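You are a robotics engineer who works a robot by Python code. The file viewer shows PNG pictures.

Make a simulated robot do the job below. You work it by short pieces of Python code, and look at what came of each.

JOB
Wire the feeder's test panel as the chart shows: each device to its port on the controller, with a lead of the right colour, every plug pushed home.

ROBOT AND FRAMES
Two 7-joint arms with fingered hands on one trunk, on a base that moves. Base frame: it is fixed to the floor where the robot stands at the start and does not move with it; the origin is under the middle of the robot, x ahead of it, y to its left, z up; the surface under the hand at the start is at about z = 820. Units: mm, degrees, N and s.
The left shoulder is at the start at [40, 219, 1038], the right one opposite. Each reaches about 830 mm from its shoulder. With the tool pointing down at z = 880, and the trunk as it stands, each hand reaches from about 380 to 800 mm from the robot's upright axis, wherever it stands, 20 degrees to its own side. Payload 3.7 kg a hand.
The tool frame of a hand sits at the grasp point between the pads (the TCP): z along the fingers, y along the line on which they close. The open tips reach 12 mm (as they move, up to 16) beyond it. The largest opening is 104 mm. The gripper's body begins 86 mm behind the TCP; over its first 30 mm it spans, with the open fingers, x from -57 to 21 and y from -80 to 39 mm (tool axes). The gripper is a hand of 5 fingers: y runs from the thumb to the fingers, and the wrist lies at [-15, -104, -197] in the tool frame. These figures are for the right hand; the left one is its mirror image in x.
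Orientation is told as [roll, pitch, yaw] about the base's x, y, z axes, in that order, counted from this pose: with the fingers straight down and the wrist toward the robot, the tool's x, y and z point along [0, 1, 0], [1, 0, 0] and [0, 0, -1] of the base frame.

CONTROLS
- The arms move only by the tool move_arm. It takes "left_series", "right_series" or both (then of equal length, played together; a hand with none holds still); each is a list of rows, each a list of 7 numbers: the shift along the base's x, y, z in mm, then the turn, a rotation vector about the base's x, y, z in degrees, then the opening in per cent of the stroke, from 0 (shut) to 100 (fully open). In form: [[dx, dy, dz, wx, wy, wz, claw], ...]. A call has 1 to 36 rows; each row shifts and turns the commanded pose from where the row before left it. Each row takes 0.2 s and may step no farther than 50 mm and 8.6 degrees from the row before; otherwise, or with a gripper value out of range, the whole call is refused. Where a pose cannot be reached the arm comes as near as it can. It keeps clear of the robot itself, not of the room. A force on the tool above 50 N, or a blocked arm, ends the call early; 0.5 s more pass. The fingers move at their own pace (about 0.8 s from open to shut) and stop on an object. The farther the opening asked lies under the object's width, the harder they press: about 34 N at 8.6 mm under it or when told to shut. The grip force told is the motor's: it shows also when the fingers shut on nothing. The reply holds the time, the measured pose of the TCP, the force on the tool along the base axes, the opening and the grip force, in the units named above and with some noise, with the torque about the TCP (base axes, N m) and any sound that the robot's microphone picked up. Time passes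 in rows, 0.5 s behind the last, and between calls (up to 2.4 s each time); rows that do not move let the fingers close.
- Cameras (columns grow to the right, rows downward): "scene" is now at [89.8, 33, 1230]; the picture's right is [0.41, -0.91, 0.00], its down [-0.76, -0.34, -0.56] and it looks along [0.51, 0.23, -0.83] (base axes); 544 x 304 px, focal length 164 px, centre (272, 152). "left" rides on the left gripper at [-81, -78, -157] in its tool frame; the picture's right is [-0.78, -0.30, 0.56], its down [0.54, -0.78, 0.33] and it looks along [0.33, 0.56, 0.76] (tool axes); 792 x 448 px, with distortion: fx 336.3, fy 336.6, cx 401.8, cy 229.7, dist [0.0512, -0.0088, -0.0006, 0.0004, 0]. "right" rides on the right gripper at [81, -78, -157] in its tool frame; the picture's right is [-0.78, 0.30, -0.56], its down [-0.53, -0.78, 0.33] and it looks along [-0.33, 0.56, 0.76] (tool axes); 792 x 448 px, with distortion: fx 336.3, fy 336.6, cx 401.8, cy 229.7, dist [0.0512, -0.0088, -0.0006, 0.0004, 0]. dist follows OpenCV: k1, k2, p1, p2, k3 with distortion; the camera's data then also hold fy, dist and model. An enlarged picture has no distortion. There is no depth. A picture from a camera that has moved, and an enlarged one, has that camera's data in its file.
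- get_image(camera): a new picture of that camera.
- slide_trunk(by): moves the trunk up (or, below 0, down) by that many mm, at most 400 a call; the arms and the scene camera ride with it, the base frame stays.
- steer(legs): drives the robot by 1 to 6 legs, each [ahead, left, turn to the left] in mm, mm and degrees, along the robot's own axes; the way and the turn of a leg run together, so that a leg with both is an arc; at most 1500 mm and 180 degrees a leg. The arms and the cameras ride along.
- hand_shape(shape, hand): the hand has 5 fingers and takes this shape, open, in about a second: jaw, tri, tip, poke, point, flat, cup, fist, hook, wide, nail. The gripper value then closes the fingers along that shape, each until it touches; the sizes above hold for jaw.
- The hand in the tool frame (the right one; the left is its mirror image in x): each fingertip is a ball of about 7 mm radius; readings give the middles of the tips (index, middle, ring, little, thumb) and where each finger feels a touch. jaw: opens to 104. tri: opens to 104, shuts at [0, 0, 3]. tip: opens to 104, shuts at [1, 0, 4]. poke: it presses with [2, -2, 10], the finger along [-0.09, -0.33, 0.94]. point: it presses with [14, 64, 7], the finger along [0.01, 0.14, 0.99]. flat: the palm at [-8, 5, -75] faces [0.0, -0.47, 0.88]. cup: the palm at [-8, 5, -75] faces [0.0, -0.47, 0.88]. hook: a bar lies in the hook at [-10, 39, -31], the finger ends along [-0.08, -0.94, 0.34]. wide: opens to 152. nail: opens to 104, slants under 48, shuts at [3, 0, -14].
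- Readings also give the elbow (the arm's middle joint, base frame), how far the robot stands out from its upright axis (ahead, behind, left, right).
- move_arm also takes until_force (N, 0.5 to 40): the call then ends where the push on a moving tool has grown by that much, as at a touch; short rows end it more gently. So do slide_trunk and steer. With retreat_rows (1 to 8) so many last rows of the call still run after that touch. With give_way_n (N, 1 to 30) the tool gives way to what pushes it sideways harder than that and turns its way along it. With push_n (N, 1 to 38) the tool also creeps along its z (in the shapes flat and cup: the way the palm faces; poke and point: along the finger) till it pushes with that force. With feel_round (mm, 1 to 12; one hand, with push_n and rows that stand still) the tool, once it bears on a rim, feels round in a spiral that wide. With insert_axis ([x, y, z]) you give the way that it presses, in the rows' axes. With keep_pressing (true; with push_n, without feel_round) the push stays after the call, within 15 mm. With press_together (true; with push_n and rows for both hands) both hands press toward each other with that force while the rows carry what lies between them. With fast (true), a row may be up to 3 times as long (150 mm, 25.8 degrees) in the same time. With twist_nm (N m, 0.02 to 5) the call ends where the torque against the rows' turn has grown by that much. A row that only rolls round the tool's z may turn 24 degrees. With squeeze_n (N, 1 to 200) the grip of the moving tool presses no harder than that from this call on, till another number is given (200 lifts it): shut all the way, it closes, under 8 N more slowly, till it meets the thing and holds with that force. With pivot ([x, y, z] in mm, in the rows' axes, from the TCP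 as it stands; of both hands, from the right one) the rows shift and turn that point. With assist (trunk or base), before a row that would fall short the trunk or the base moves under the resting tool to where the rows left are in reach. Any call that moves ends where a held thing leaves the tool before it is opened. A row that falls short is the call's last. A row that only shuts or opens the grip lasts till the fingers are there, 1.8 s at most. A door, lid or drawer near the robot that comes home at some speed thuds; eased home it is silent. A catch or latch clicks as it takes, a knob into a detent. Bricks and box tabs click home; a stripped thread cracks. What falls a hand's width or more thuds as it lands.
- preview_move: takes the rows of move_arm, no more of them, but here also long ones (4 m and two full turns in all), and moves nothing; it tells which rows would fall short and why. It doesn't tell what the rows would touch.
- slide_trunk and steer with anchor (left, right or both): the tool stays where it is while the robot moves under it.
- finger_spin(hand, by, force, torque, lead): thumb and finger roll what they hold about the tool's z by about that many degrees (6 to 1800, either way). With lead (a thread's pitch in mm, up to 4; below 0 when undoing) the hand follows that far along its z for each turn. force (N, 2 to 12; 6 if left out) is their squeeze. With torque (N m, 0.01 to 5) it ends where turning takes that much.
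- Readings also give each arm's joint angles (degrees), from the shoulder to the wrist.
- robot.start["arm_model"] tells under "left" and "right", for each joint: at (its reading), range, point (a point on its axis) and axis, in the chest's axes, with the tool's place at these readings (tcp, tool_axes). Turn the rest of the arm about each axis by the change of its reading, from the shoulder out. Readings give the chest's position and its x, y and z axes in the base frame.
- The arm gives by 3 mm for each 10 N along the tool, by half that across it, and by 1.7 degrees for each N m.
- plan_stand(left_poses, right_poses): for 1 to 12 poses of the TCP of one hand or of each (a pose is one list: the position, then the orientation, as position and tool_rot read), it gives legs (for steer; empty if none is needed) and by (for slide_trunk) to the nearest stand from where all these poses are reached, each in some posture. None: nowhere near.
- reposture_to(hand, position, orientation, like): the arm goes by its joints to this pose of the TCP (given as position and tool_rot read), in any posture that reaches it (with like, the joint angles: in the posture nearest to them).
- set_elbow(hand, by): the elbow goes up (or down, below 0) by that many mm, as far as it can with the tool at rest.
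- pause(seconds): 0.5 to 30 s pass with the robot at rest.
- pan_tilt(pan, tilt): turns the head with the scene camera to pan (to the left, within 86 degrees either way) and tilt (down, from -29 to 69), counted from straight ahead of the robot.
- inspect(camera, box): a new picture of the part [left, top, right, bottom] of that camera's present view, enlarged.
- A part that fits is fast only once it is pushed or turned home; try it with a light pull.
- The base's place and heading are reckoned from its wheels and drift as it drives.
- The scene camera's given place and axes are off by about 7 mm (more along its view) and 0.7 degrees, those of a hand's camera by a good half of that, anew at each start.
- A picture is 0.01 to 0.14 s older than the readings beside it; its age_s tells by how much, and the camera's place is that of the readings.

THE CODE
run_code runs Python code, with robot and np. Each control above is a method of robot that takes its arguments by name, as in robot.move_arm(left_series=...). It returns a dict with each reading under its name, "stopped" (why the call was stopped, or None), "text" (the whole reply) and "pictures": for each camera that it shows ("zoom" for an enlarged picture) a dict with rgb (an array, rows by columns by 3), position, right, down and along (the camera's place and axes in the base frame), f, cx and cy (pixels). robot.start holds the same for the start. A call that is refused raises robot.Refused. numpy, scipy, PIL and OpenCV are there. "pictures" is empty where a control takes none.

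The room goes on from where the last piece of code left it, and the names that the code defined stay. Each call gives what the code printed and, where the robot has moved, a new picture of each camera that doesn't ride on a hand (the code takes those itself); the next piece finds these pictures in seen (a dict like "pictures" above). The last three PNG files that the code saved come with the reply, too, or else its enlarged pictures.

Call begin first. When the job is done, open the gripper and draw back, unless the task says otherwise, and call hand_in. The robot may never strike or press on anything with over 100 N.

Request:
begin()

```text
The code runs in /workdir/runs/start0.
time: 0.0
left_position: [356.6, 339.9, 1134.4]
left_tool_rot: [-0.2, -0.1, 0.0]
left_wrist_force: [0.3, 0.4, 0.2]
left_torque: [0.0, 0.02, 0.02]
left_grip_width: 103.7
left_gripper_force: 0.0
left_shape: jaw
left_fingertips: [[-6.3, 58.1, 2.9], [10.9, 59.1, 4.2], [27.9, 60.2, 0.4], [43.2, 57.6, -19.5], [0.6, -58.4, 1.8]]
left_joint angles: [12.6, 121.7, 26.3, 109.0, 116.8, -79.6, 30.3]
left_elbow: [19.3, 484.4, 1213.1]
right_position: [426.1, -19.1, 1015.0]
right_tool_rot: [-0.1, 0.0, 0.1]
right_wrist_force: [0.3, -0.5, 0.0]
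right_torque: [-0.01, -0.01, 0.0]
right_grip_width: 103.8
right_gripper_force: 0.2
right_shape: jaw
right_fingertips: [[6.1, 57.2, 3.5], [-10.8, 58.9, 4.3], [-28.0, 59.2, 0.3], [-42.4, 56.6, -19.6], [0.3, -58.7, 2.2]]
right_joint angles: [97.6, 17.9, -62.9, 111.1, 68.0, -114.4, 81.7]
right_elbow: [346.3, -299.9, 1085.6]
trunk travel left (down, up): [-275.0, 196.0]
robot x, y, heading: [0.1, 0.9, 0.2]
stands out: [502.0, 410.0, 564.0, 366.0]
chest position: [1.1, 1.8, 1036.9]
chest axes: [[1.0, 0.0, -0.0006], [0.0, 1.0, -0.0015], [0.0006, 0.0015, 1.0]]
head pan, tilt: [24.3, 55.9]
at 0 s; pictures: scene
```

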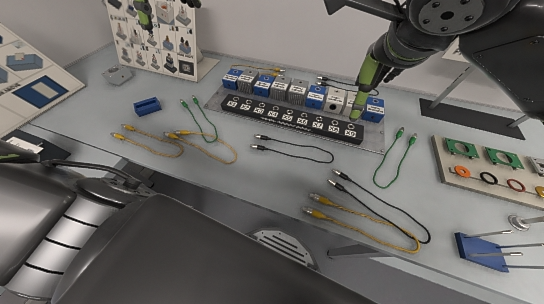

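```python
from PIL import Image
import json
print(robot.start.keys())
print(robot.start['arm_model'])
def save(p,name):
    Image.fromarray(np.asarray(p['rgb']).astype(np.uint8)).save(name)
r=robot.inspect(camera='scene',box=[200,50,400,162])
print(r['text'])
save(r['pictures']['zoom'],'z1.png')
r=robot.get_image(camera='left'); save(r['pictures']['left'],'l.png')
print({k:v for k,v in r['pictures']['left'].items() if k!='rgb'})
r=robot.get_image(camera='right'); save(r['pictures']['right'],'r.png')
```

```text
dict_keys(['stopped', 'text', 'time', 'left_position', 'left_tool_rot', 'left_wrist_force', 'left_torque', 'left_grip_width', 'left_gripper_force', 'left_shape', 'left_fingertips', 'left_joint angles', 'left_elbow', 'right_position', 'right_tool_rot', 'right_wrist_force', 'right_torque', 'right_grip_width', 'right_gripper_force', 'right_shape', 'right_fingertips', 'right_joint angles', 'right_elbow', 'trunk travel left (down, up)', 'robot x, y, heading', 'stands out', 'chest position', 'chest axes', 'head pan, tilt', 'pictures', 'arm_model'])
{'left': {'at': [12.63, 121.68, 26.32, 108.96, 116.81, -79.63, 30.32], 'range': [[-66.0, 170.0], [-23.0, 147.0], [-147.0, 147.0], [2.0, 144.0], [-164.0, 164.0], [-115.0, 115.0], [-172.0, 172.0]], 'point': [[39.3, 149.1, 0.8], [39.3, 217.6, 0.9], [28.4, 298.5, 49.8], [18.7, 482.6, 175.2], [95.3, 450.6, 222.9], [251.8, 351.6, 295.9], [285.0, 351.7, 252.0]], 'axis': [[0.0, -1.0, -0.0015], [0.9757, -0.0003, 0.2192], [0.1151, -0.8502, -0.5137], [0.5998, 0.4717, -0.6463], [-0.7863, 0.4972, -0.3668], [-0.403, -0.8627, -0.3057], [-0.6023, -0.0015, 0.7983]], 'slides': [False, False, False, False, False, False, False], 'tcp': [356.4, 337.0, 98.7], 'tool_axes': [[0.0, 1.0, 0.0019], [1.0, 0.0, 0.0006], [0.0006, 0.0019, -1.0]]}, 'right':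 {'at': [97.61, 17.87, -62.89, 111.13, 68.02, -114.42, 81.71], 'range': [[-66.0, 170.0], [-23.0, 147.0], [-147.0, 147.0], [2.0, 144.0], [-164.0, 164.0], [-115.0, 115.0], [-172.0, 172.0]], 'point': [[39.3, -152.1, 0.4], [39.3, -220.7, 0.3], [129.1, -249.9, 12.3], [342.7, -301.1, 50.1], [348.4, -216.4, 94.5], [319.7, -37.2, 176.3], [352.8, -37.1, 132.4]], 'axis': [[0.0, -1.0, -0.0015], [0.133, 0.0014, -0.9911], [0.9433, -0.3071, 0.1262], [-0.257, -0.435, 0.863], [-0.144, 0.9003, 0.4109], [0.7899, -0.1455, 0.5957], [0.6022, 0.0014, -0.7983]], 'slides': [False, False, False, False, False, False, False], 'tcp': [424.3, -21.8, -20.9], 'tool_axes': [[0.0002, 1.0, 0.0019], [1.0, -0.0002, 0.0005], [0.0005, 0.0019, -1.0]]}}
2.71 times; it has an f, cx and cy of its own
{'position': array([ 280.9,  259.4, 1292.1]), 'right': array([-0.2966, -0.7768, -0.5556]), 'down': array([-0.7777,  0.5341, -0.3315]), 'along': array([ 0.5543,  0.3337, -0.7626]), 'f': 336.3, 'cx': 401.8, 'cy': 229.7, 'fy': 336.6, 'dist': array([ 0.0512, -0.0088, -0.0006,  0.0004,  0.    ]), 'model': 'radial', 'age_s': 0.05}
at 0 s; pictures: z1.png, l.png, r.png
```

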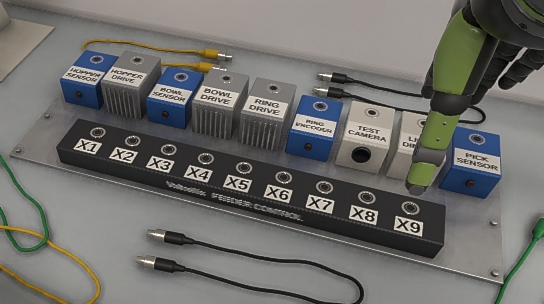

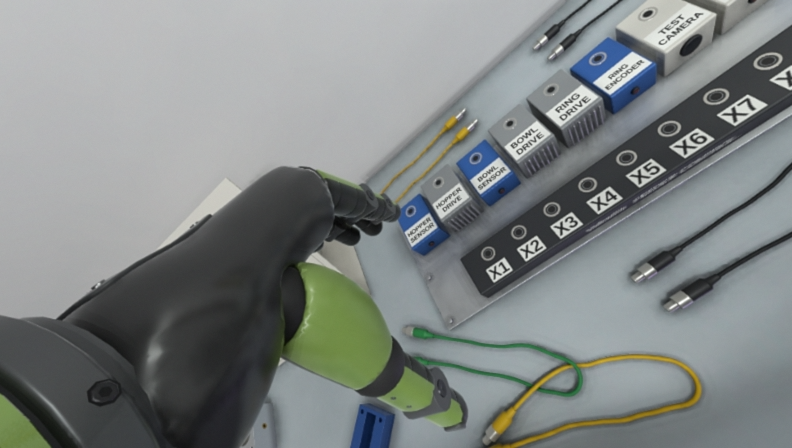

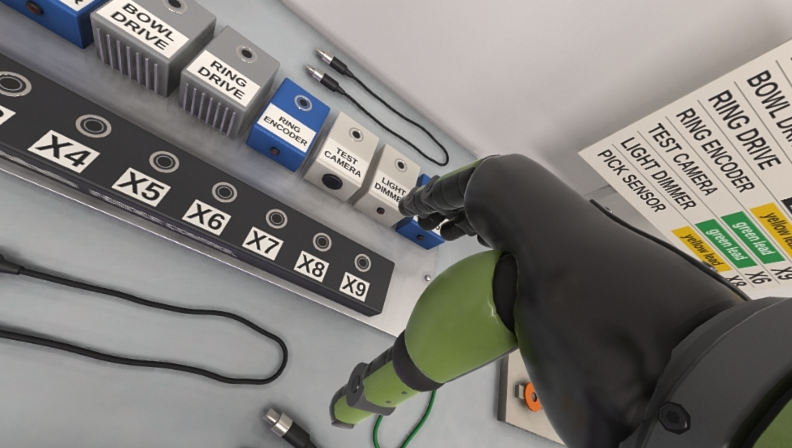

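```python
r=robot.pan_tilt(pan=-25,tilt=25)
print(r['text'])
save(r['pictures']['scene'],'s1.png')
r=robot.pan_tilt(pan=0,tilt=45)
save(r['pictures']['scene'],'s2.png')
```

```text
time: 1.6
left_position: [356.8, 339.7, 1134.3]
left_tool_rot: [-0.2, 0.0, 0.0]
left_wrist_force: [-0.7, -0.5, 0.5]
left_torque: [0.02, -0.03, -0.01]
left_grip_width: 103.7
left_gripper_force: 0.0
left_shape: jaw
left_fingertips: [[-6.3, 58.1, 2.9], [10.9, 59.1, 4.2], [27.9, 60.2, 0.4], [43.2, 57.6, -19.5], [0.6, -58.4, 1.8]]
left_joint angles: [12.6, 121.7, 26.3, 108.9, 116.8, -79.6, 30.3]
left_elbow: [20.8, 486.3, 1213.0]
right_position: [426.2, -19.4, 1015.1]
right_tool_rot: [-0.1, 0.1, 0.1]
right_wrist_force: [-0.4, -0.2, -0.4]
right_torque: [0.02, -0.02, 0.01]
right_grip_width: 103.8
right_gripper_force: 0.1
right_shape: jaw
right_fingertips: [[6.1, 57.2, 3.5], [-10.8, 58.9, 4.3], [-28.0, 59.2, 0.3], [-42.4, 56.6, -19.6], [0.3, -58.7, 2.2]]
right_joint angles: [97.6, 17.9, -62.9, 111.1, 68.1, -114.4, 81.6]
right_elbow: [346.3, -299.9, 1085.6]
trunk travel left (down, up): [-275.0, 196.0]
robot x, y, heading: [0.1, 0.9, 0.2]
stands out: [502.0, 410.0, 564.0, 366.0]
chest position: [1.1, 1.8, 1036.9]
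chest axes: [[1.0, 0.0, -0.0006], [0.0, 1.0, -0.0014], [0.0006, 0.0014, 1.0]]
head pan, tilt: [-25.0, 25.0]
Traceback (most recent call last):
  File "code2", line 4, in <module>
    save(r['pictures']['scene'],'s1.png')
         ~~~~~~~~~~~~~^^^^^^^^^
KeyError: 'scene'
at 2 s; pictures: scene
```

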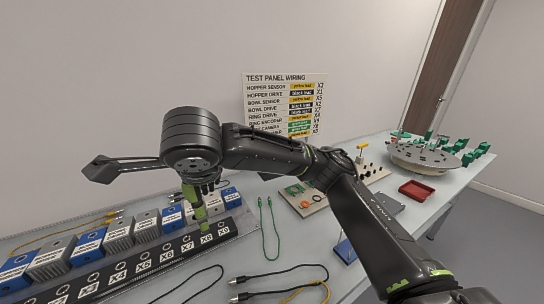

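```python
r=robot.inspect(camera='scene',box=[225,65,345,145])
save(r['pictures']['zoom'],'z1.png')
print({k:v for k,v in r['pictures']['zoom'].items() if k!='rgb'},r['pictures']['zoom']['rgb'].shape)
r=robot.inspect(camera='right',box=[560,20,792,310])
save(r['pictures']['zoom'],'z2.png')
print({k:v for k,v in r['pictures']['zoom'].items() if k!='rgb'},r['pictures']['zoom']['rgb'].shape)
```

```text
{'position': array([ 111. ,  -40.2, 1278.5]), 'right': array([-0.4221, -0.9066,  0.0016]), 'down': array([-0.3835,  0.177 , -0.9064]), 'along': array([ 0.8214, -0.3832, -0.4224]), 'f': 624.2, 'cx': 222.6, 'cy': 330.6, 'age_s': 0.041} (304, 544, 3)
{'position': array([ 348.2,   62. , 1172.9]), 'right': array([ 0.2973, -0.7748,  0.558 ]), 'down': array([-0.7771, -0.5359, -0.3302]), 'along': array([ 0.5549, -0.3355, -0.7613]), 'f': 531.3, 'cx': 159.0, 'cy': 321.8, 'age_s': 0.024} (447, 792, 3)
at 2 s; pictures: z1.png, z2.png
```

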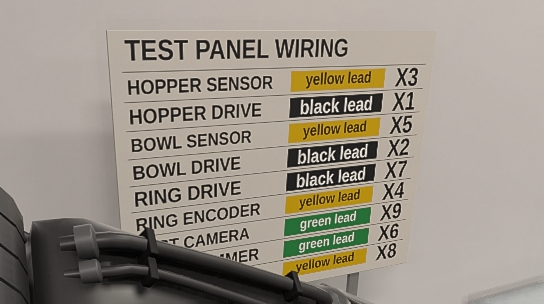

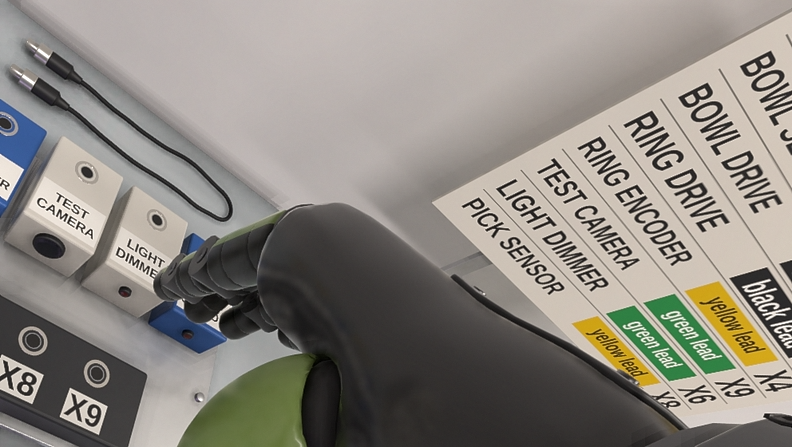

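```python
import os
print(os.cpu_count())
r=robot.pan_tilt(pan=10,tilt=55)
r=robot.get_image(camera='scene'); p=r['pictures']['scene']
print({k:v for k,v in p.items() if k!='rgb'})
for sh in ['tri','nail','tip']:
    r=robot.hand_shape(shape=sh,hand='right')
    print(sh,r['right_fingertips'],r['right_grip_width'])
r=robot.move_arm(right_series=[[0,0,0,0,0,0,10]]*3)
print(r['right_fingertips'],r['right_grip_width'])
r=robot.get_image(camera='right'); save(r['pictures']['right'],'r.png')
r=robot.inspect(camera='scene',box=[260,20,440,150]); save(r['pictures']['zoom'],'z1.png')
r=robot.inspect(camera='left',box=[610,230,742,320]); save(r['pictures']['zoom'],'z2.png')
```

```text
2
{'position': array([  96.4,   15.2, 1231.3]), 'right': array([ 0.1748, -0.9846,  0.0013]), 'down': array([-0.806 , -0.1438, -0.5741]), 'along': array([ 0.5655,  0.0993, -0.8188]), 'f': 164.3, 'cx': 272.0, 'cy': 152.0, 'age_s': 0.046}
tri [[8.4, 58.7, 2.8], [-9.1, 59.1, 3.6], [-25.0, -7.1, -51.0], [-36.9, -9.1, -55.2], [0.3, -58.7, 2.2]] 102.2
nail [[0.6, 57.7, 2.7], [-9.2, -3.4, -43.2], [-25.1, -8.0, -55.2], [-35.6, -8.9, -61.0], [0.3, -58.7, 2.2]] 103.3
tip [[0.6, 57.7, 2.7], [-9.4, -4.4, -47.0], [-25.1, -8.0, -55.2], [-37.8, -7.9, -62.0], [0.2, -59.2, 2.2]] 103.3
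[[1.2, 12.2, 4.6], [-9.4, -4.4, -47.0], [-25.1, -7.3, -56.4], [-36.7, -8.0, -62.1], [1.0, -13.1, 2.1]] 10.8
at 9 s; pictures: scene, r.png, z1.png, z2.png
```

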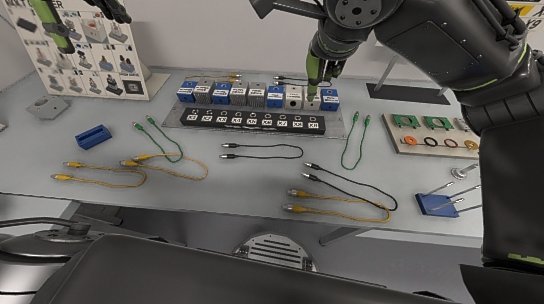

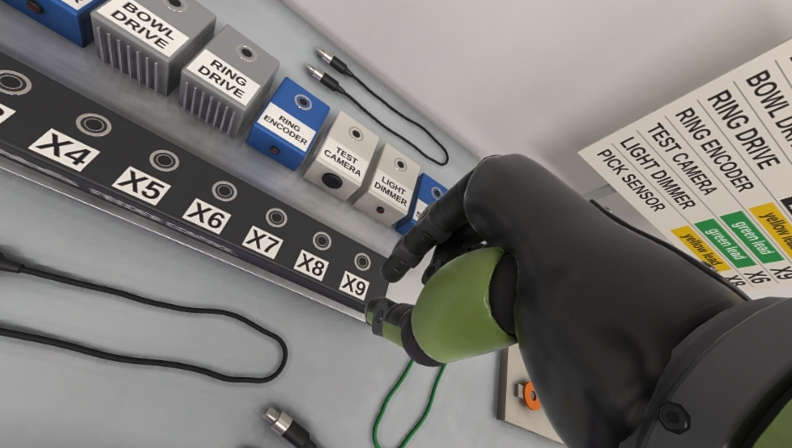

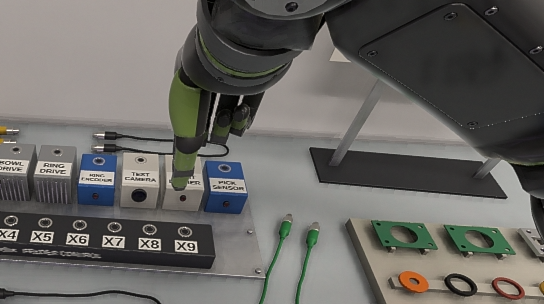

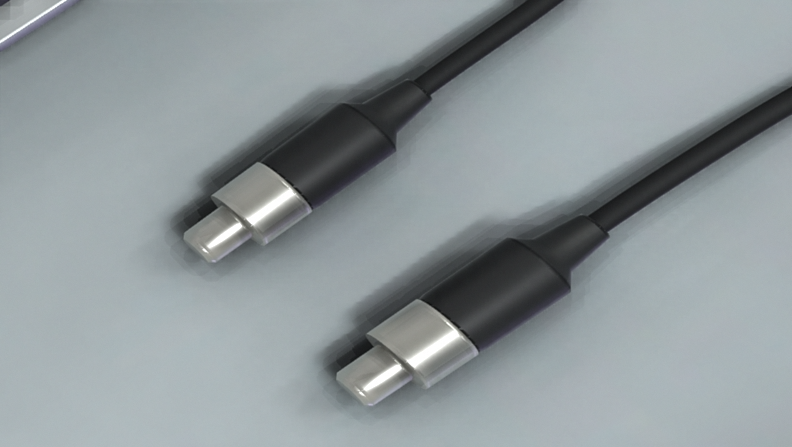

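```python
lib = r'''
import numpy as np, cv2, pickle, os
from PIL import Image
from scipy.spatial.transform import Rotation as Rot
from scipy.optimize import least_squares
np.set_printoptions(precision=2,suppress=True,linewidth=160)
R0=np.array([[0,1,0],[1,0,0],[0,0,-1.]])
def rpy2R(rpy): return Rot.from_euler('xyz',rpy,degrees=True).as_matrix()@R0
def R2rpy(R): return Rot.from_matrix(R@R0.T).as_euler('xyz',degrees=True)
def rv(v): return Rot.from_rotvec(np.asarray(v,float),degrees=True).as_matrix()
def unit(v):
    v=np.asarray(v,float); return v/np.linalg.norm(v)
def save(p,name):
    a=p['rgb'] if isinstance(p,dict) else p
    Image.fromarray(np.asarray(a).astype(np.uint8)).save(name)
def camR(p): return np.array([p['right'],p['down'],p['along']],float).T
def Kd(p):
    K=np.array([[p['f'],0,p['cx']],[0,p.get('fy',p['f']),p['cy']],[0,0,1.]])
    d=np.array(p['dist'],float) if 'dist' in p else np.zeros(5)
    return K,d
def proj(p,X):
    X=np.atleast_2d(np.asarray(X,float))
    Xc=(X-p['position'])@camR(p)
    x=Xc[:,0]/Xc[:,2]; y=Xc[:,1]/Xc[:,2]
    K,d=Kd(p); r2=x*x+y*y
    r2=np.minimum(r2,4.0)
    k=1+d[0]*r2+d[1]*r2*r2+d[4]*r2**3
    xd=x*k+2*d[2]*x*y+d[3]*(r2+2*x*x); yd=y*k+d[2]*(r2+2*y*y)+2*d[3]*x*y
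    return np.stack([K[0,0]*xd+K[0,2],K[1,1]*yd+K[1,2]],1)
def ray(p,uv):
    K,d=Kd(p)
    n=cv2.undistortPoints(np.asarray(uv,float).reshape(-1,1,2),K,d).reshape(-1,2)
    v=np.c_[n,np.ones(len(n))]@camR(p).T
    return v/np.linalg.norm(v,axis=1,keepdims=True)
def onz(p,uv,z):
    v=ray(p,uv); t=(z-p['position'][2])/v[:,2]
    return p['position']+v*t[:,None]
def tri(obs):
    A=np.zeros((3,3)); b=np.zeros(3)
    for p,uv in obs:
        v=ray(p,uv)[0]; M=np.eye(3)-np.outer(v,v); A+=M; b+=M@p['position']
    X=np.linalg.solve(A,b)
    e=[np.linalg.norm(np.cross(X-p['position'],ray(p,uv)[0])) for p,uv in obs]
    return X,np.array(e)
def ortho(p,xr,yr,z,s=2.0,grid=None):
    # picture: up = +x, left = +y
    H=int((xr[1]-xr[0])*s); W=int((yr[1]-yr[0])*s)
    xs=xr[1]-(np.arange(H)+0.5)/s; ys=yr[1]-(np.arange(W)+0.5)/s
    X,Y=np.meshgrid(xs,ys,indexing='ij')
    P=np.stack([X.ravel(),Y.ravel(),np.full(X.size,float(z))],1)
    uv=proj(p,P); dep=(P-p['position'])@np.asarray(p['along'])
    uv[dep<=1]=-100
    m=uv.reshape(H,W,2).astype(np.float32)
    im=cv2.remap(np.asarray(p['rgb']).astype(np.uint8),m[...,0],m[...,1],cv2.INTER_CUBIC)
    if grid: drawgrid(im,xr,yr,s,grid)
    return im
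def drawgrid(im,xr,yr,s,grid):
    H,W=im.shape[:2]
    ov=im.copy()
    for x in np.arange(np.ceil(xr[0]/grid)*grid,xr[1],grid):
        v=int(round((xr[1]-x)*s-0.5)); cv2.line(ov,(0,v),(W,v),(255,0,0),1)
    for y in np.arange(np.ceil(yr[0]/grid)*grid,yr[1],grid):
        u=int(round((yr[1]-y)*s-0.5)); cv2.line(ov,(u,0),(u,H),(255,0,0),1)
    im[:]=(0.75*im+0.25*ov).astype(np.uint8)
    for x in np.arange(np.ceil(xr[0]/grid)*grid,xr[1],grid):
        v=int(round((xr[1]-x)*s-0.5)); cv2.putText(im,'%d'%x,(2,v-2),0,0.4,(255,0,0),1)
    for y in np.arange(np.ceil(yr[0]/grid)*grid,yr[1],grid):
        u=int(round((yr[1]-y)*s-0.5)); cv2.putText(im,'%d'%y,(u+2,12),0,0.4,(255,0,0),1)
'''
open('/workdir/runs/start0/lib1.py','w').write(lib)
exec(lib)
pL=robot.get_image(camera='left')['pictures']['left']
pR=robot.get_image(camera='right')['pictures']['right']
pS=robot.get_image(camera='scene')['pictures']['scene']
for nm,a,b in [('X4',(590,185),(93,125)),('X5',(627,158),(163,161)),('X6',(669,129),(225,192)),('X7',(716,97),(277,218)),('X8',(768,61),(322,242)),('ringdrive',(560,88),(246,54)),('enc',(598,58),(303,102)),('cam',(648,14),(355,134)),('bowldrive',(510,124),(175,3))]:
    print(nm,tri([(pL,a),(pR,b)]))
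save(ortho(pS,(200,800),(-450,650),820,1.2,50),'o1.png')
save(ortho(pL,(200,800),(-450,650),820,1.2,50),'o2.png')
save(ortho(pR,(200,800),(-450,650),820,1.2,50),'o3.png')
```

```text
X4 (array([481.5 , 192.61, 876.54]), array([0.93, 0.93]))
X5 (array([486.27, 146.53, 875.92]), array([0.05, 0.05]))
X6 (array([491.5 ,  98.86, 873.91]), array([0.01, 0.01]))
X7 (array([494.57,  52.02, 875.93]), array([0.2, 0.2]))
X8 (array([496.41,   6.08, 879.49]), array([0.44, 0.44]))
ringdrive (array([602.68, 152.23, 908.61]), array([0.63, 0.63]))
enc (array([622.12,  94.18, 886.42]), array([1.13, 1.13]))
cam (array([624.45,  32.71, 894.32]), array([1.43, 1.43]))
bowldrive (array([615.45, 221.08, 892.55]), array([0.27, 0.27]))
at 9 s; pictures: o1.png, o2.png, o3.png
```

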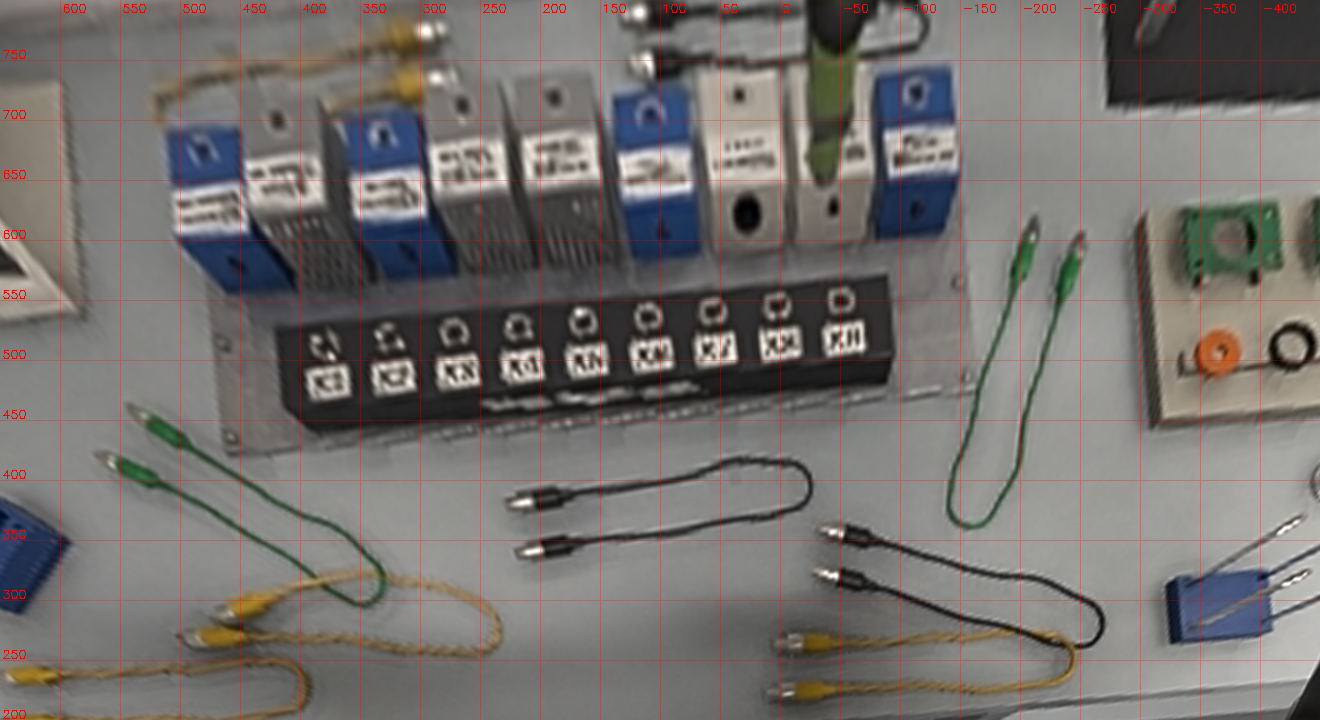

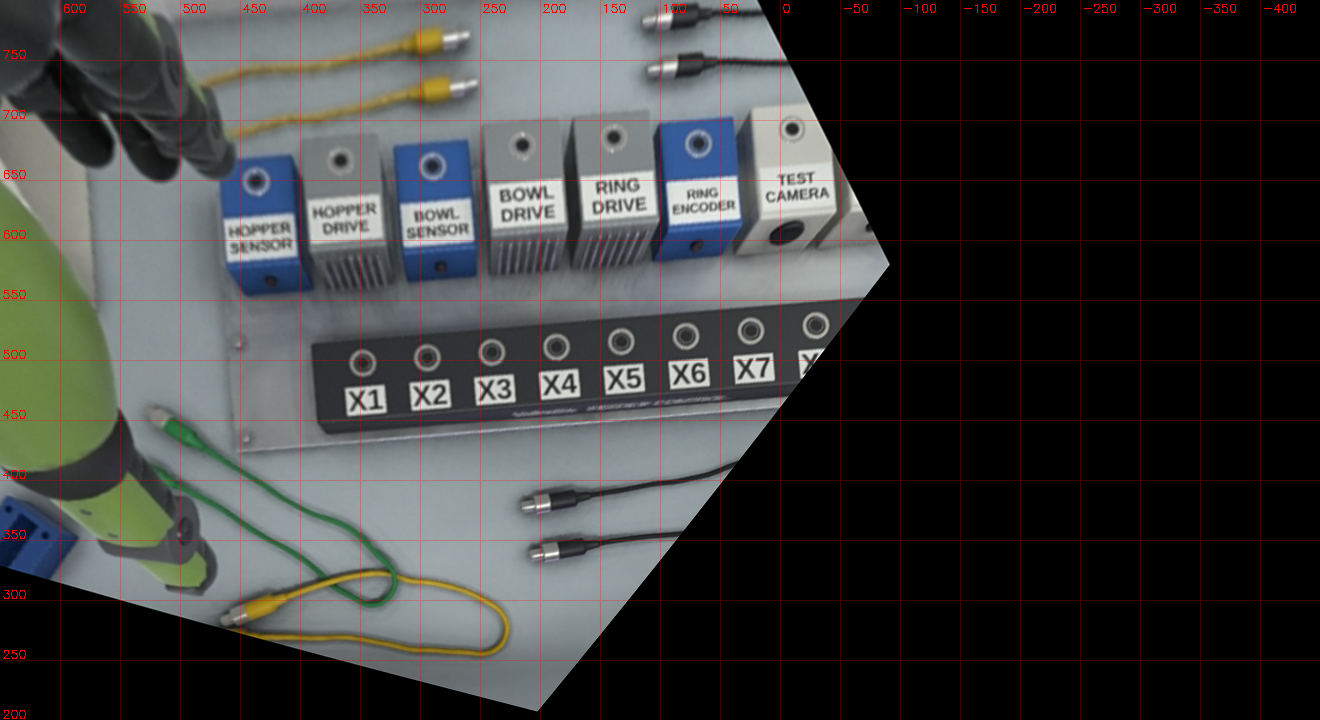

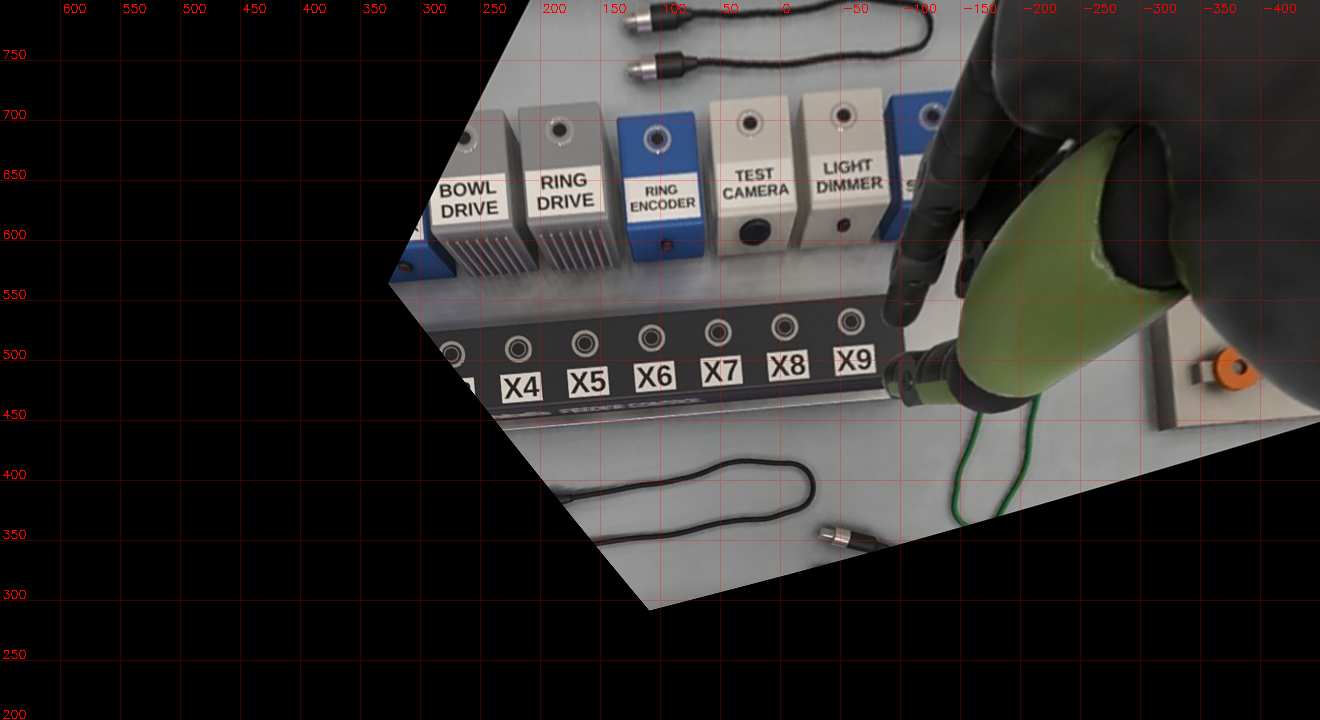

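```python
lib2 = r'''
AM=robot.start['arm_model']
def fk(h,q,full=False):
    m=AM[h]; R=np.eye(3); t=np.zeros(3); pts=[]; axs=[]
    for i in range(7):
        a=unit(m['axis'][i]); p=np.array(m['point'][i])
        pts.append(R@p+t); axs.append(R@a)
        th=np.radians(q[i]-m['at'][i]); K=np.array([[0,-a[2],a[1]],[a[2],0,-a[0]],[-a[1],a[0],0]])
        Ri=np.eye(3)+np.sin(th)*K+(1-np.cos(th))*K@K
        t=R@(p-Ri@p)+t; R=R@Ri
    P=R@np.array(m['tcp'])+t; RT=R@np.array(m['tool_axes']).T
    return (P,RT,np.array(pts),np.array(axs)) if full else (P,RT)
def ik(h,P,R,chest,q0,iters=80,margin=3,heading=0):
    Rc=rv([0,0,heading]); P=Rc.T@(np.asarray(P,float)-chest); R=Rc.T@R
    rg=np.array(AM[h]['range']); lo=rg[:,0]+margin; hi=rg[:,1]-margin
    q=np.clip(np.array(q0,float),lo,hi)
    for it in range(iters):
        p,r,pts,axs=fk(h,q,True)
        e=np.r_[(P-p)/200,Rot.from_matrix(R@r.T).as_rotvec()]
        if np.linalg.norm(e)<2e-3: break
        J=np.r_[np.cross(axs,p-pts).T/200,axs.T]
        n=np.linalg.norm(e); e=e*min(1,0.5/n)
        w=np.ones(7)
        for k in range(3):
            Jw=J*w; dq=w*(Jw.T@np.linalg.solve(Jw@Jw.T+1e-3*np.eye(6),e))
            qn=q+np.degrees(dq); bad=((qn<lo)|(qn>hi))&(w>0)
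            if not bad.any(): break
            q[bad]=np.clip(qn,lo,hi)[bad]; w[bad]=0
        q=np.clip(q+np.degrees(dq)*w,lo,hi)
    p,r,pts,axs=fk(h,q,True)
    return q,np.linalg.norm(P-p),np.degrees(np.linalg.norm(Rot.from_matrix(R@r.T).as_rotvec())),pts@Rc.T+chest
def ikall(h,P,R,chest,n=12,seed=0,heading=0):
    rs=np.random.RandomState(seed); rg=np.array(AM[h]['range']); out=[]
    for k in range(n):
        q0=rg[:,0]+(rg[:,1]-rg[:,0])*rs.uniform(0.15,0.85,7)
        q,ep,er,pts=ik(h,P,R,chest,q0,heading=heading)
        if ep<2 and er<1:
            out.append((min((q-rg[:,0]).min(),(rg[:,1]-q).min()),q,pts))
    out.sort(key=lambda o:-o[0]); return out
ST={}
def upd(r):
    if 'left_position' in r: ST.update({k:v for k,v in r.items() if k not in('pictures',)})
    return r
def pos(h): return np.array(ST[h+'_position'],float)
def ori(h): return rpy2R(ST[h+'_tool_rot'])
def show(h,r=None):
    r=r or ST
    print(h,'t',r['time'],'P',r[h+'_position'],'rpy',r[h+'_tool_rot'],'F',r[h+'_wrist_force'],'T',r[h+'_torque'],'w',r[h+'_grip_width'],'gf',r[h+'_gripper_force'],'q',r[h+'_joint angles'],'STOP:' +str(r['stopped']) if r.get('stopped') else '')
    known=('time','left_','right_','trunk travel','robot x','stands out','chest','head pan')
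    for l in r.get('text','').split('\n'):
        if l and (not l.startswith(known) or 'touch' in l.split(':')[0]): print('   >',l)
CLAW={'left':100,'right':100}
def rows_to(P0,Ra,P1,Rb,claw,step=35,astep=7):
    d=np.asarray(P1,float)-P0; w=Rot.from_matrix(Rb@Ra.T).as_rotvec(degrees=True)
    n=int(max(1,np.ceil(np.linalg.norm(d)/step),np.ceil(np.linalg.norm(w)/astep)))
    return [[float(x) for x in np.r_[d/n,w/n,claw]] for i in range(n)]
def mv(h,rows,**kw):
    r=None
    for i in range(0,len(rows),36):
        r=upd(robot.move_arm(**{h+'_series':rows[i:i+36]},**kw))
        CLAW[h]=rows[i:i+36][-1][6]
        if r['stopped']: break
    return r
def path_rows(h,wps,claw=None,step=35,astep=7):
    claw=CLAW[h] if claw is None else claw
    P,R=pos(h),ori(h); rows=[]
    for P1,R1 in wps:
        P1=P if P1 is None else np.asarray(P1,float); R1=R if R1 is None else R1
        rows+=rows_to(P,R,P1,R1,claw,step,astep); P,R=P1,R1
    return rows
def goto(h,P=None,R=None,claw=None,step=35,astep=7,quiet=False,**kw):
    r=mv(h,path_rows(h,[(P,R)],claw,step,astep),**kw)
    if not quiet or r['stopped']: show(h,r)
    return r
def prev(h,wps,step=35,astep=7):
    rows=path_rows(h,wps,None,step,astep)
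    if len(rows)>36: rows=path_rows(h,wps,None,step*2.5,astep*2.5)
    return robot.preview_move(**{h+'_series':rows})
'''
open('lib2.py','w').write(lib2); exec(lib2)
upd(robot.pause(seconds=0.5)); CLAW['right']=10
ch=np.array(ST['chest position'])
print(fk('right',ST['right_joint angles'])[0]+ch,pos('right'))
def Rgrasp(h,a,g,th):
    # a: plug axis to the pin; g: unit vector square to a (down when picking); th>0: pin toward index side
    a=unit(a); g=unit(g); s=np.sin(np.radians(abs(th))); c=np.cos(np.radians(th))
    z=c*a+s*g; idx=np.sign(th)*(s*a-c*g)
    x=idx if h=='right' else -idx
    return np.array([x,np.cross(z,x),z]).T
def hdir(az): return np.array([np.cos(np.radians(az)),np.sin(np.radians(az)),0])
DOWN=np.array([0,0,-1.])
import time
t0=time.time()
for dz in [0,190]:
  for h in ['right','left']:
    for th in [45,-45]:
        s=''
        for az in range(0,360,30):
            o=ikall(h,[380,100,828],Rgrasp(h,hdir(az),DOWN,th),ch+[0,0,dz],n=6)
            o=[k for k in o if k[2][3,2]>900]
            s+=' %d:%s'%(az,'%d'%o[0][0] if o else '-')
        print('pick',dz,h,th,s)
        s=''
        for az in range(0,360,30):
            o=ikall(h,[550,100,915],Rgrasp(h,DOWN,hdir(az),th),ch+[0,0,dz],n=6)
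            o=[k for k in o if k[2][3,2]>950]
            s+=' %d:%s'%(az,'%d'%o[0][0] if o else '-')
        print('ins ',dz,h,th,s)
print(time.time()-t0)
```

```text
[ 424.27  -20.52 1016.61] [ 424.7  -20.1 1016. ]
pick 0 right 45  0:- 30:3 60:6 90:5 120:28 150:15 180:26 210:3 240:- 270:- 300:- 330:-
ins  0 right 45  0:3 30:41 60:29 90:- 120:- 150:- 180:- 210:- 240:- 270:- 300:- 330:-
pick 0 right -45  0:- 30:20 60:38 90:14 120:9 150:- 180:- 210:- 240:- 270:- 300:- 330:-
ins  0 right -45  0:- 30:12 60:12 90:10 120:25 150:16 180:- 210:- 240:- 270:- 300:- 330:-
pick 0 left 45  0:13 30:3 60:3 90:6 120:6 150:- 180:34 210:25 240:23 270:4 300:- 330:-
ins  0 left 45  0:24 30:- 60:- 90:- 120:- 150:- 180:- 210:- 240:- 270:- 300:17 330:31
pick 0 left -45  0:- 30:- 60:- 90:- 120:9 150:3 180:4 210:5 240:14 270:7 300:10 330:12
ins  0 left -45  0:4 30:11 60:- 90:- 120:- 150:- 180:- 210:28 240:11 270:39 300:25 330:26
pick 190 right 45  0:- 30:16 60:12 90:3 120:49 150:19 180:14 210:- 240:- 270:- 300:- 330:-
ins  190 right 45  0:33 30:39 60:25 90:- 120:- 150:- 180:- 210:- 240:- 270:- 300:3 330:4
pick 190 right -45  0:22 30:40 60:40 90:19 120:3 150:- 180:- 210:- 240:- 270:- 300:3 330:11
ins  190 right -45  0:- 30:9 60:31 90:42 120:7 150:- 180:- 210:- 240:- 270:- 300:- 330:-
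pick 190 left 45  0:10 30:4 60:3 90:3 120:3 150:3 180:31 210:46 240:26 270:25 300:8 330:16
ins  190 left 45  0:41 30:36 60:27 90:4 120:9 150:- 180:- 210:- 240:- 270:- 300:12 330:34
pick 190 left -45  0:21 30:19 60:4 90:4 120:3 150:9 180:5 210:10 240:9 270:4 300:22 330:32
ins  190 left -45  0:14 30:12 60:- 90:- 120:- 150:- 180:- 210:- 240:45 270:42 300:- 330:3
95.4784824848175
at 9 s; pictures: scene
```

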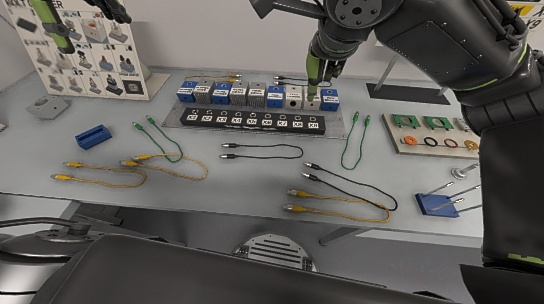

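```python
r=upd(robot.slide_trunk(by=150)); show('right',r); print(r['chest position'],r['trunk travel left (down, up)'])
def snap(c): return robot.get_image(camera=c)['pictures'][c]
def zoom(c,box): return robot.inspect(camera=c,box=[float(b) for b in box])['pictures']['zoom']
upd(robot.pan_tilt(pan=50,tilt=50)); s1=snap('scene')
upd(robot.pan_tilt(pan=-50,tilt=55)); s2=snap('scene')
upd(robot.pan_tilt(pan=0,tilt=69)); s3=snap('scene')
save(np.concatenate([cv2.resize(s['rgb'],None,fx=1.5,fy=1.5,interpolation=cv2.INTER_CUBIC) for s in (s1,s2)],1),'a.png')
save(ortho(s3,(50,950),(-750,850),820,0.9,50),'o1.png')
save(ortho(s1,(50,950),(-150,1250),820,0.9,50),'o2.png')
```

```text
right t 11.8 P [424.5, -20.4, 1165.4] rpy [-0.1, 0.1, 0.1] F [0.0, 0.8, 0.3] T [0.07, -0.02, 0.04] w 10.8 gf 0.0 q [97.8, 18.1, -62.8, 111.4, 68.3, -114.6, 81.8] 
[1.2, 2.6, 1187.0] [-425.0, 46.0]
at 17 s; pictures: scene, a.png, o1.png, o2.png
```

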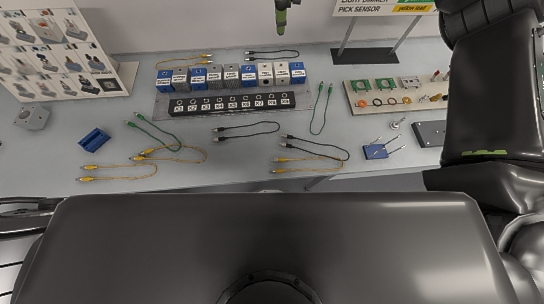

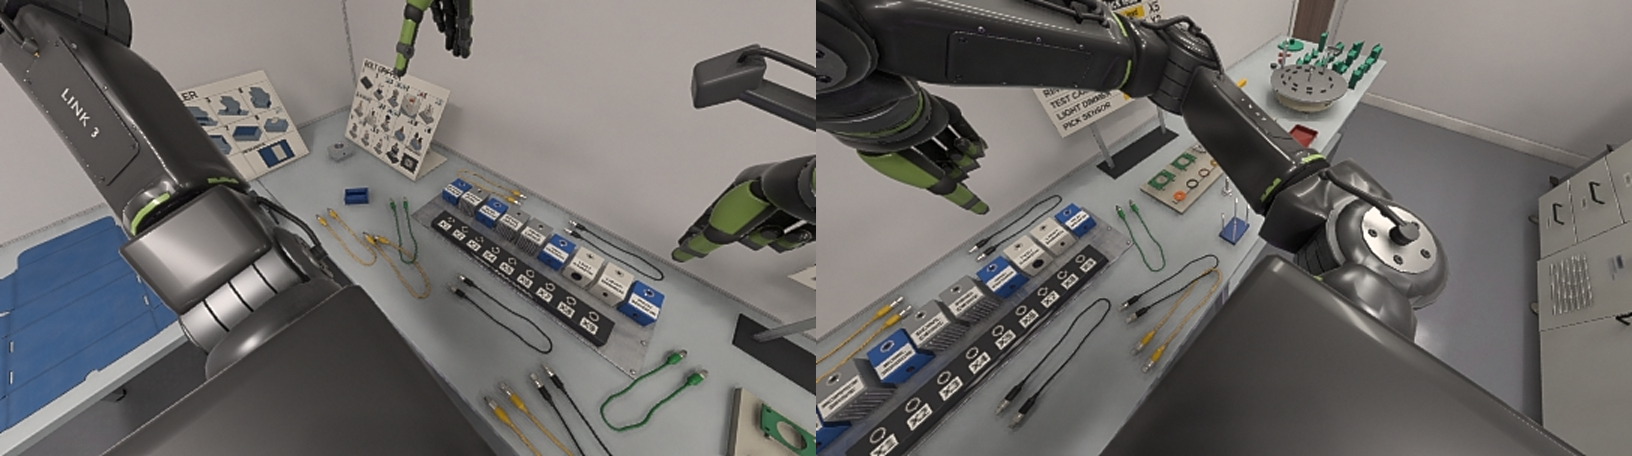

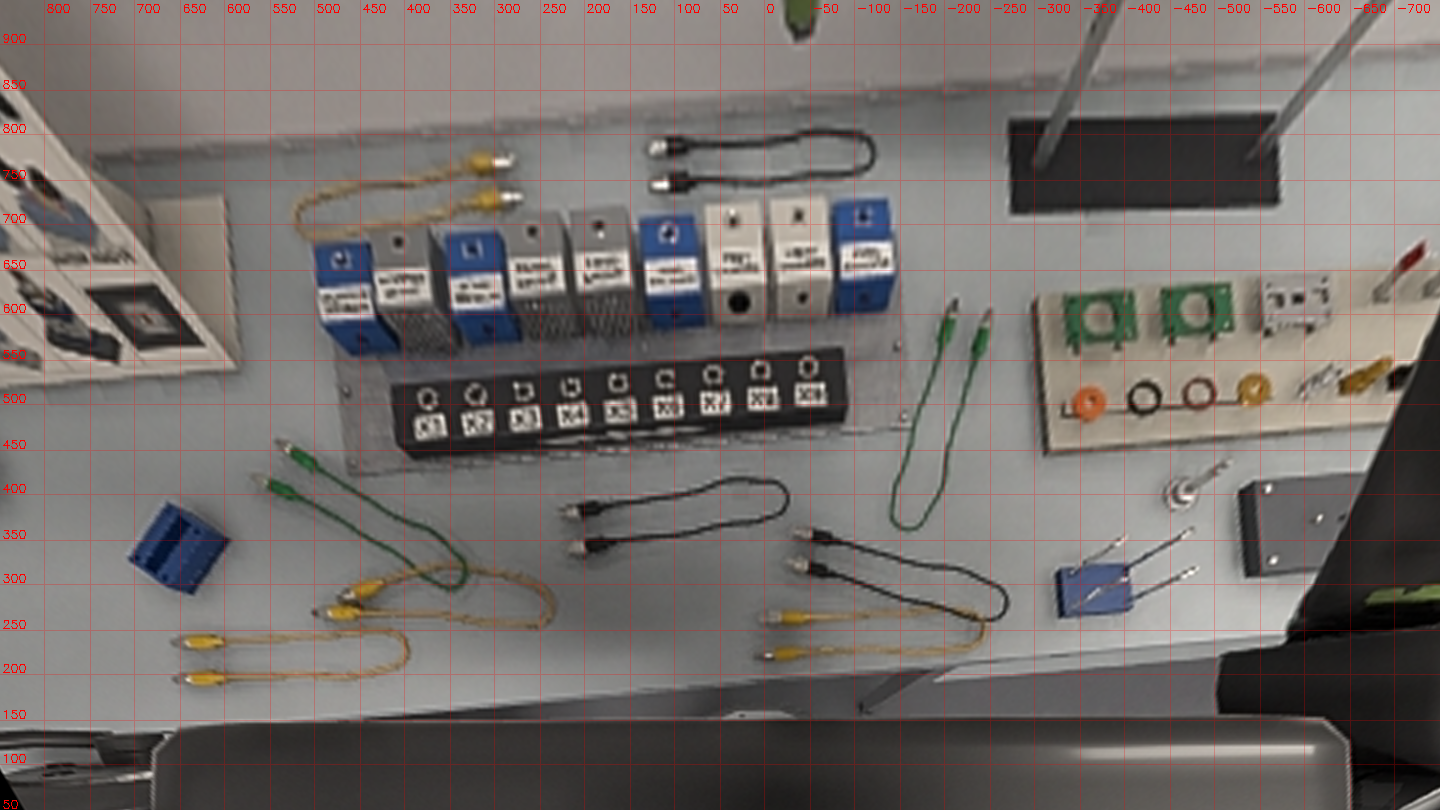

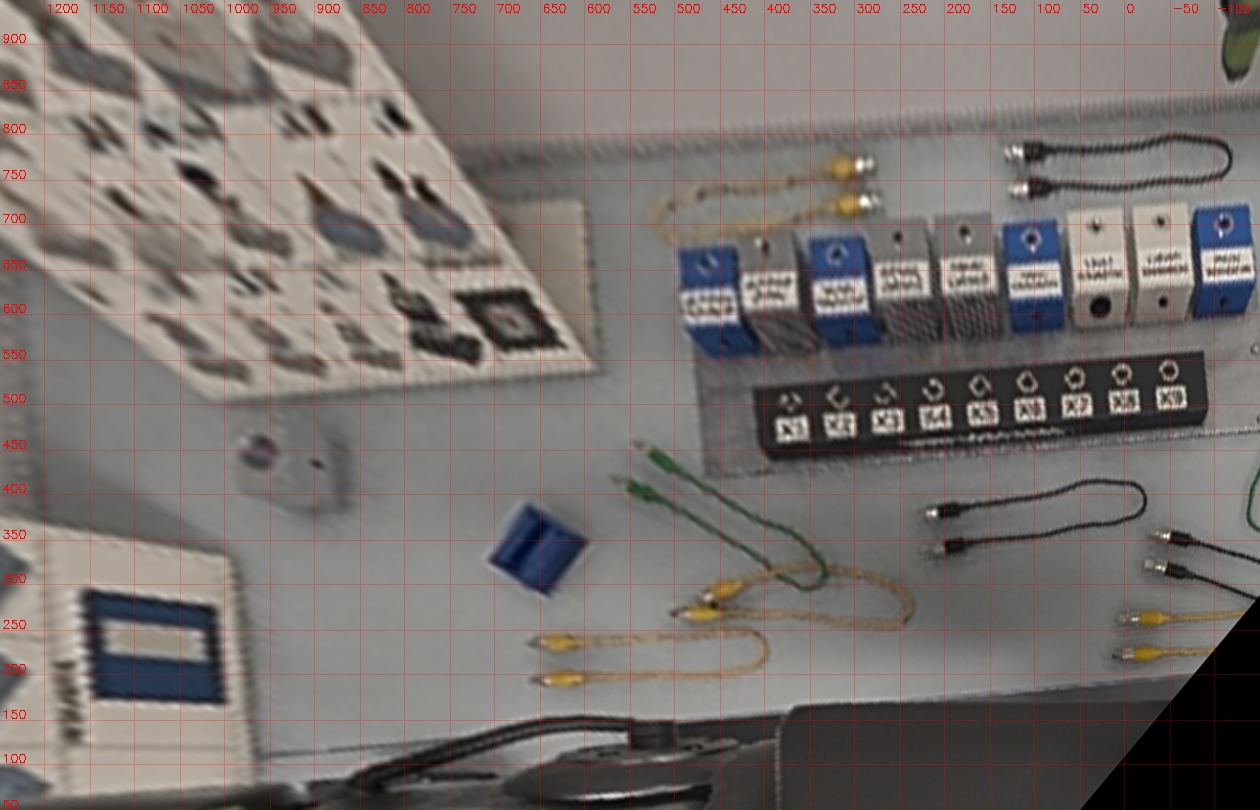

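```python
upd(robot.pan_tilt(pan=10,tilt=55))
Ri=Rgrasp('right',DOWN,hdir(55),-55)
print(R2rpy(Ri))
print(prev('right',[([480,120,1050],Ri)])['text'])
```

```text
[ 55.   0. -35.]
every row is in reach
right fingertips at the last pose, as now bent (base frame): [[491.0, 115.0, 1049.0], [450.0, 86.0, 1070.0], [438.0, 74.0, 1062.0], [431.0, 65.0, 1056.0], [470.0, 129.0, 1049.0]]
at 18 s; pictures: scene
```

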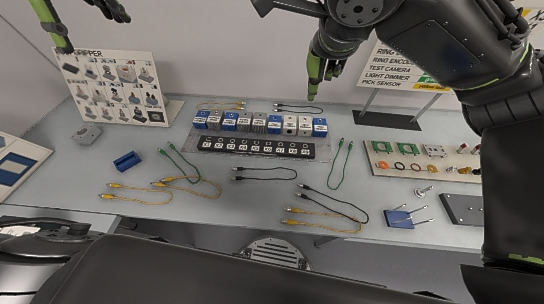

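```python
goto('right',[480,120,1030],Ri)
upd(robot.pause(seconds=0.5))
p=snap('right'); save(p,'r.png')
def zat(c,p,X,half=66):
    uv=proj(p,X)[0]; H,W=p['rgb'].shape[:2]
    hw=half; hh=half*H/W
    u=np.clip(uv[0],hw,W-hw); v=np.clip(uv[1],hh,H-hh)
    return zoom(c,[u-hw,v-hh,u+hw,v+hh])
z=zat('right',p,[490,200,875]); save(z,'z1.png')
print({k:v for k,v in z.items() if k!='rgb'},{k:v for k,v in p.items() if k!='rgb'})
ps=snap('scene'); z=zat('scene',ps,[440,70,1060],75); save(z,'z2.png')
```

```text
right t 20.7 P [479.0, 119.0, 1028.4] rpy [55.1, 0.0, -35.1] F [0.1, 0.6, 0.5] T [0.0, -0.05, -0.03] w 10.8 gf 0.0 q [70.7, 8.9, -83.9, 114.0, 10.2, -94.8, 148.3] 
   > right joints allow a turn about the tool's z of: [60.0, -230.0]
{'position': array([ 368.7,   95.6, 1185.3]), 'right': array([-0.28, -0.91, -0.32]), 'down': array([-0.66,  0.42, -0.63]), 'along': array([ 0.7 ,  0.04, -0.71]), 'f': 2038.4, 'cx': 589.3, 'cy': -820.9, 'age_s': 0.02} {'position': array([ 368.7,   95.6, 1185.3]), 'right': array([-0.28, -0.91, -0.32]), 'down': array([-0.66,  0.42, -0.63]), 'along': array([ 0.7 ,  0.04, -0.71]), 'f': 336.3, 'cx': 401.8, 'cy': 229.7, 'fy': 336.6, 'dist': array([ 0.05, -0.01, -0.  ,  0.  ,  0.  ]), 'model': 'radial', 'age_s': 0.02}
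at 21 s; pictures: scene, r.png, z1.png, z2.png
```

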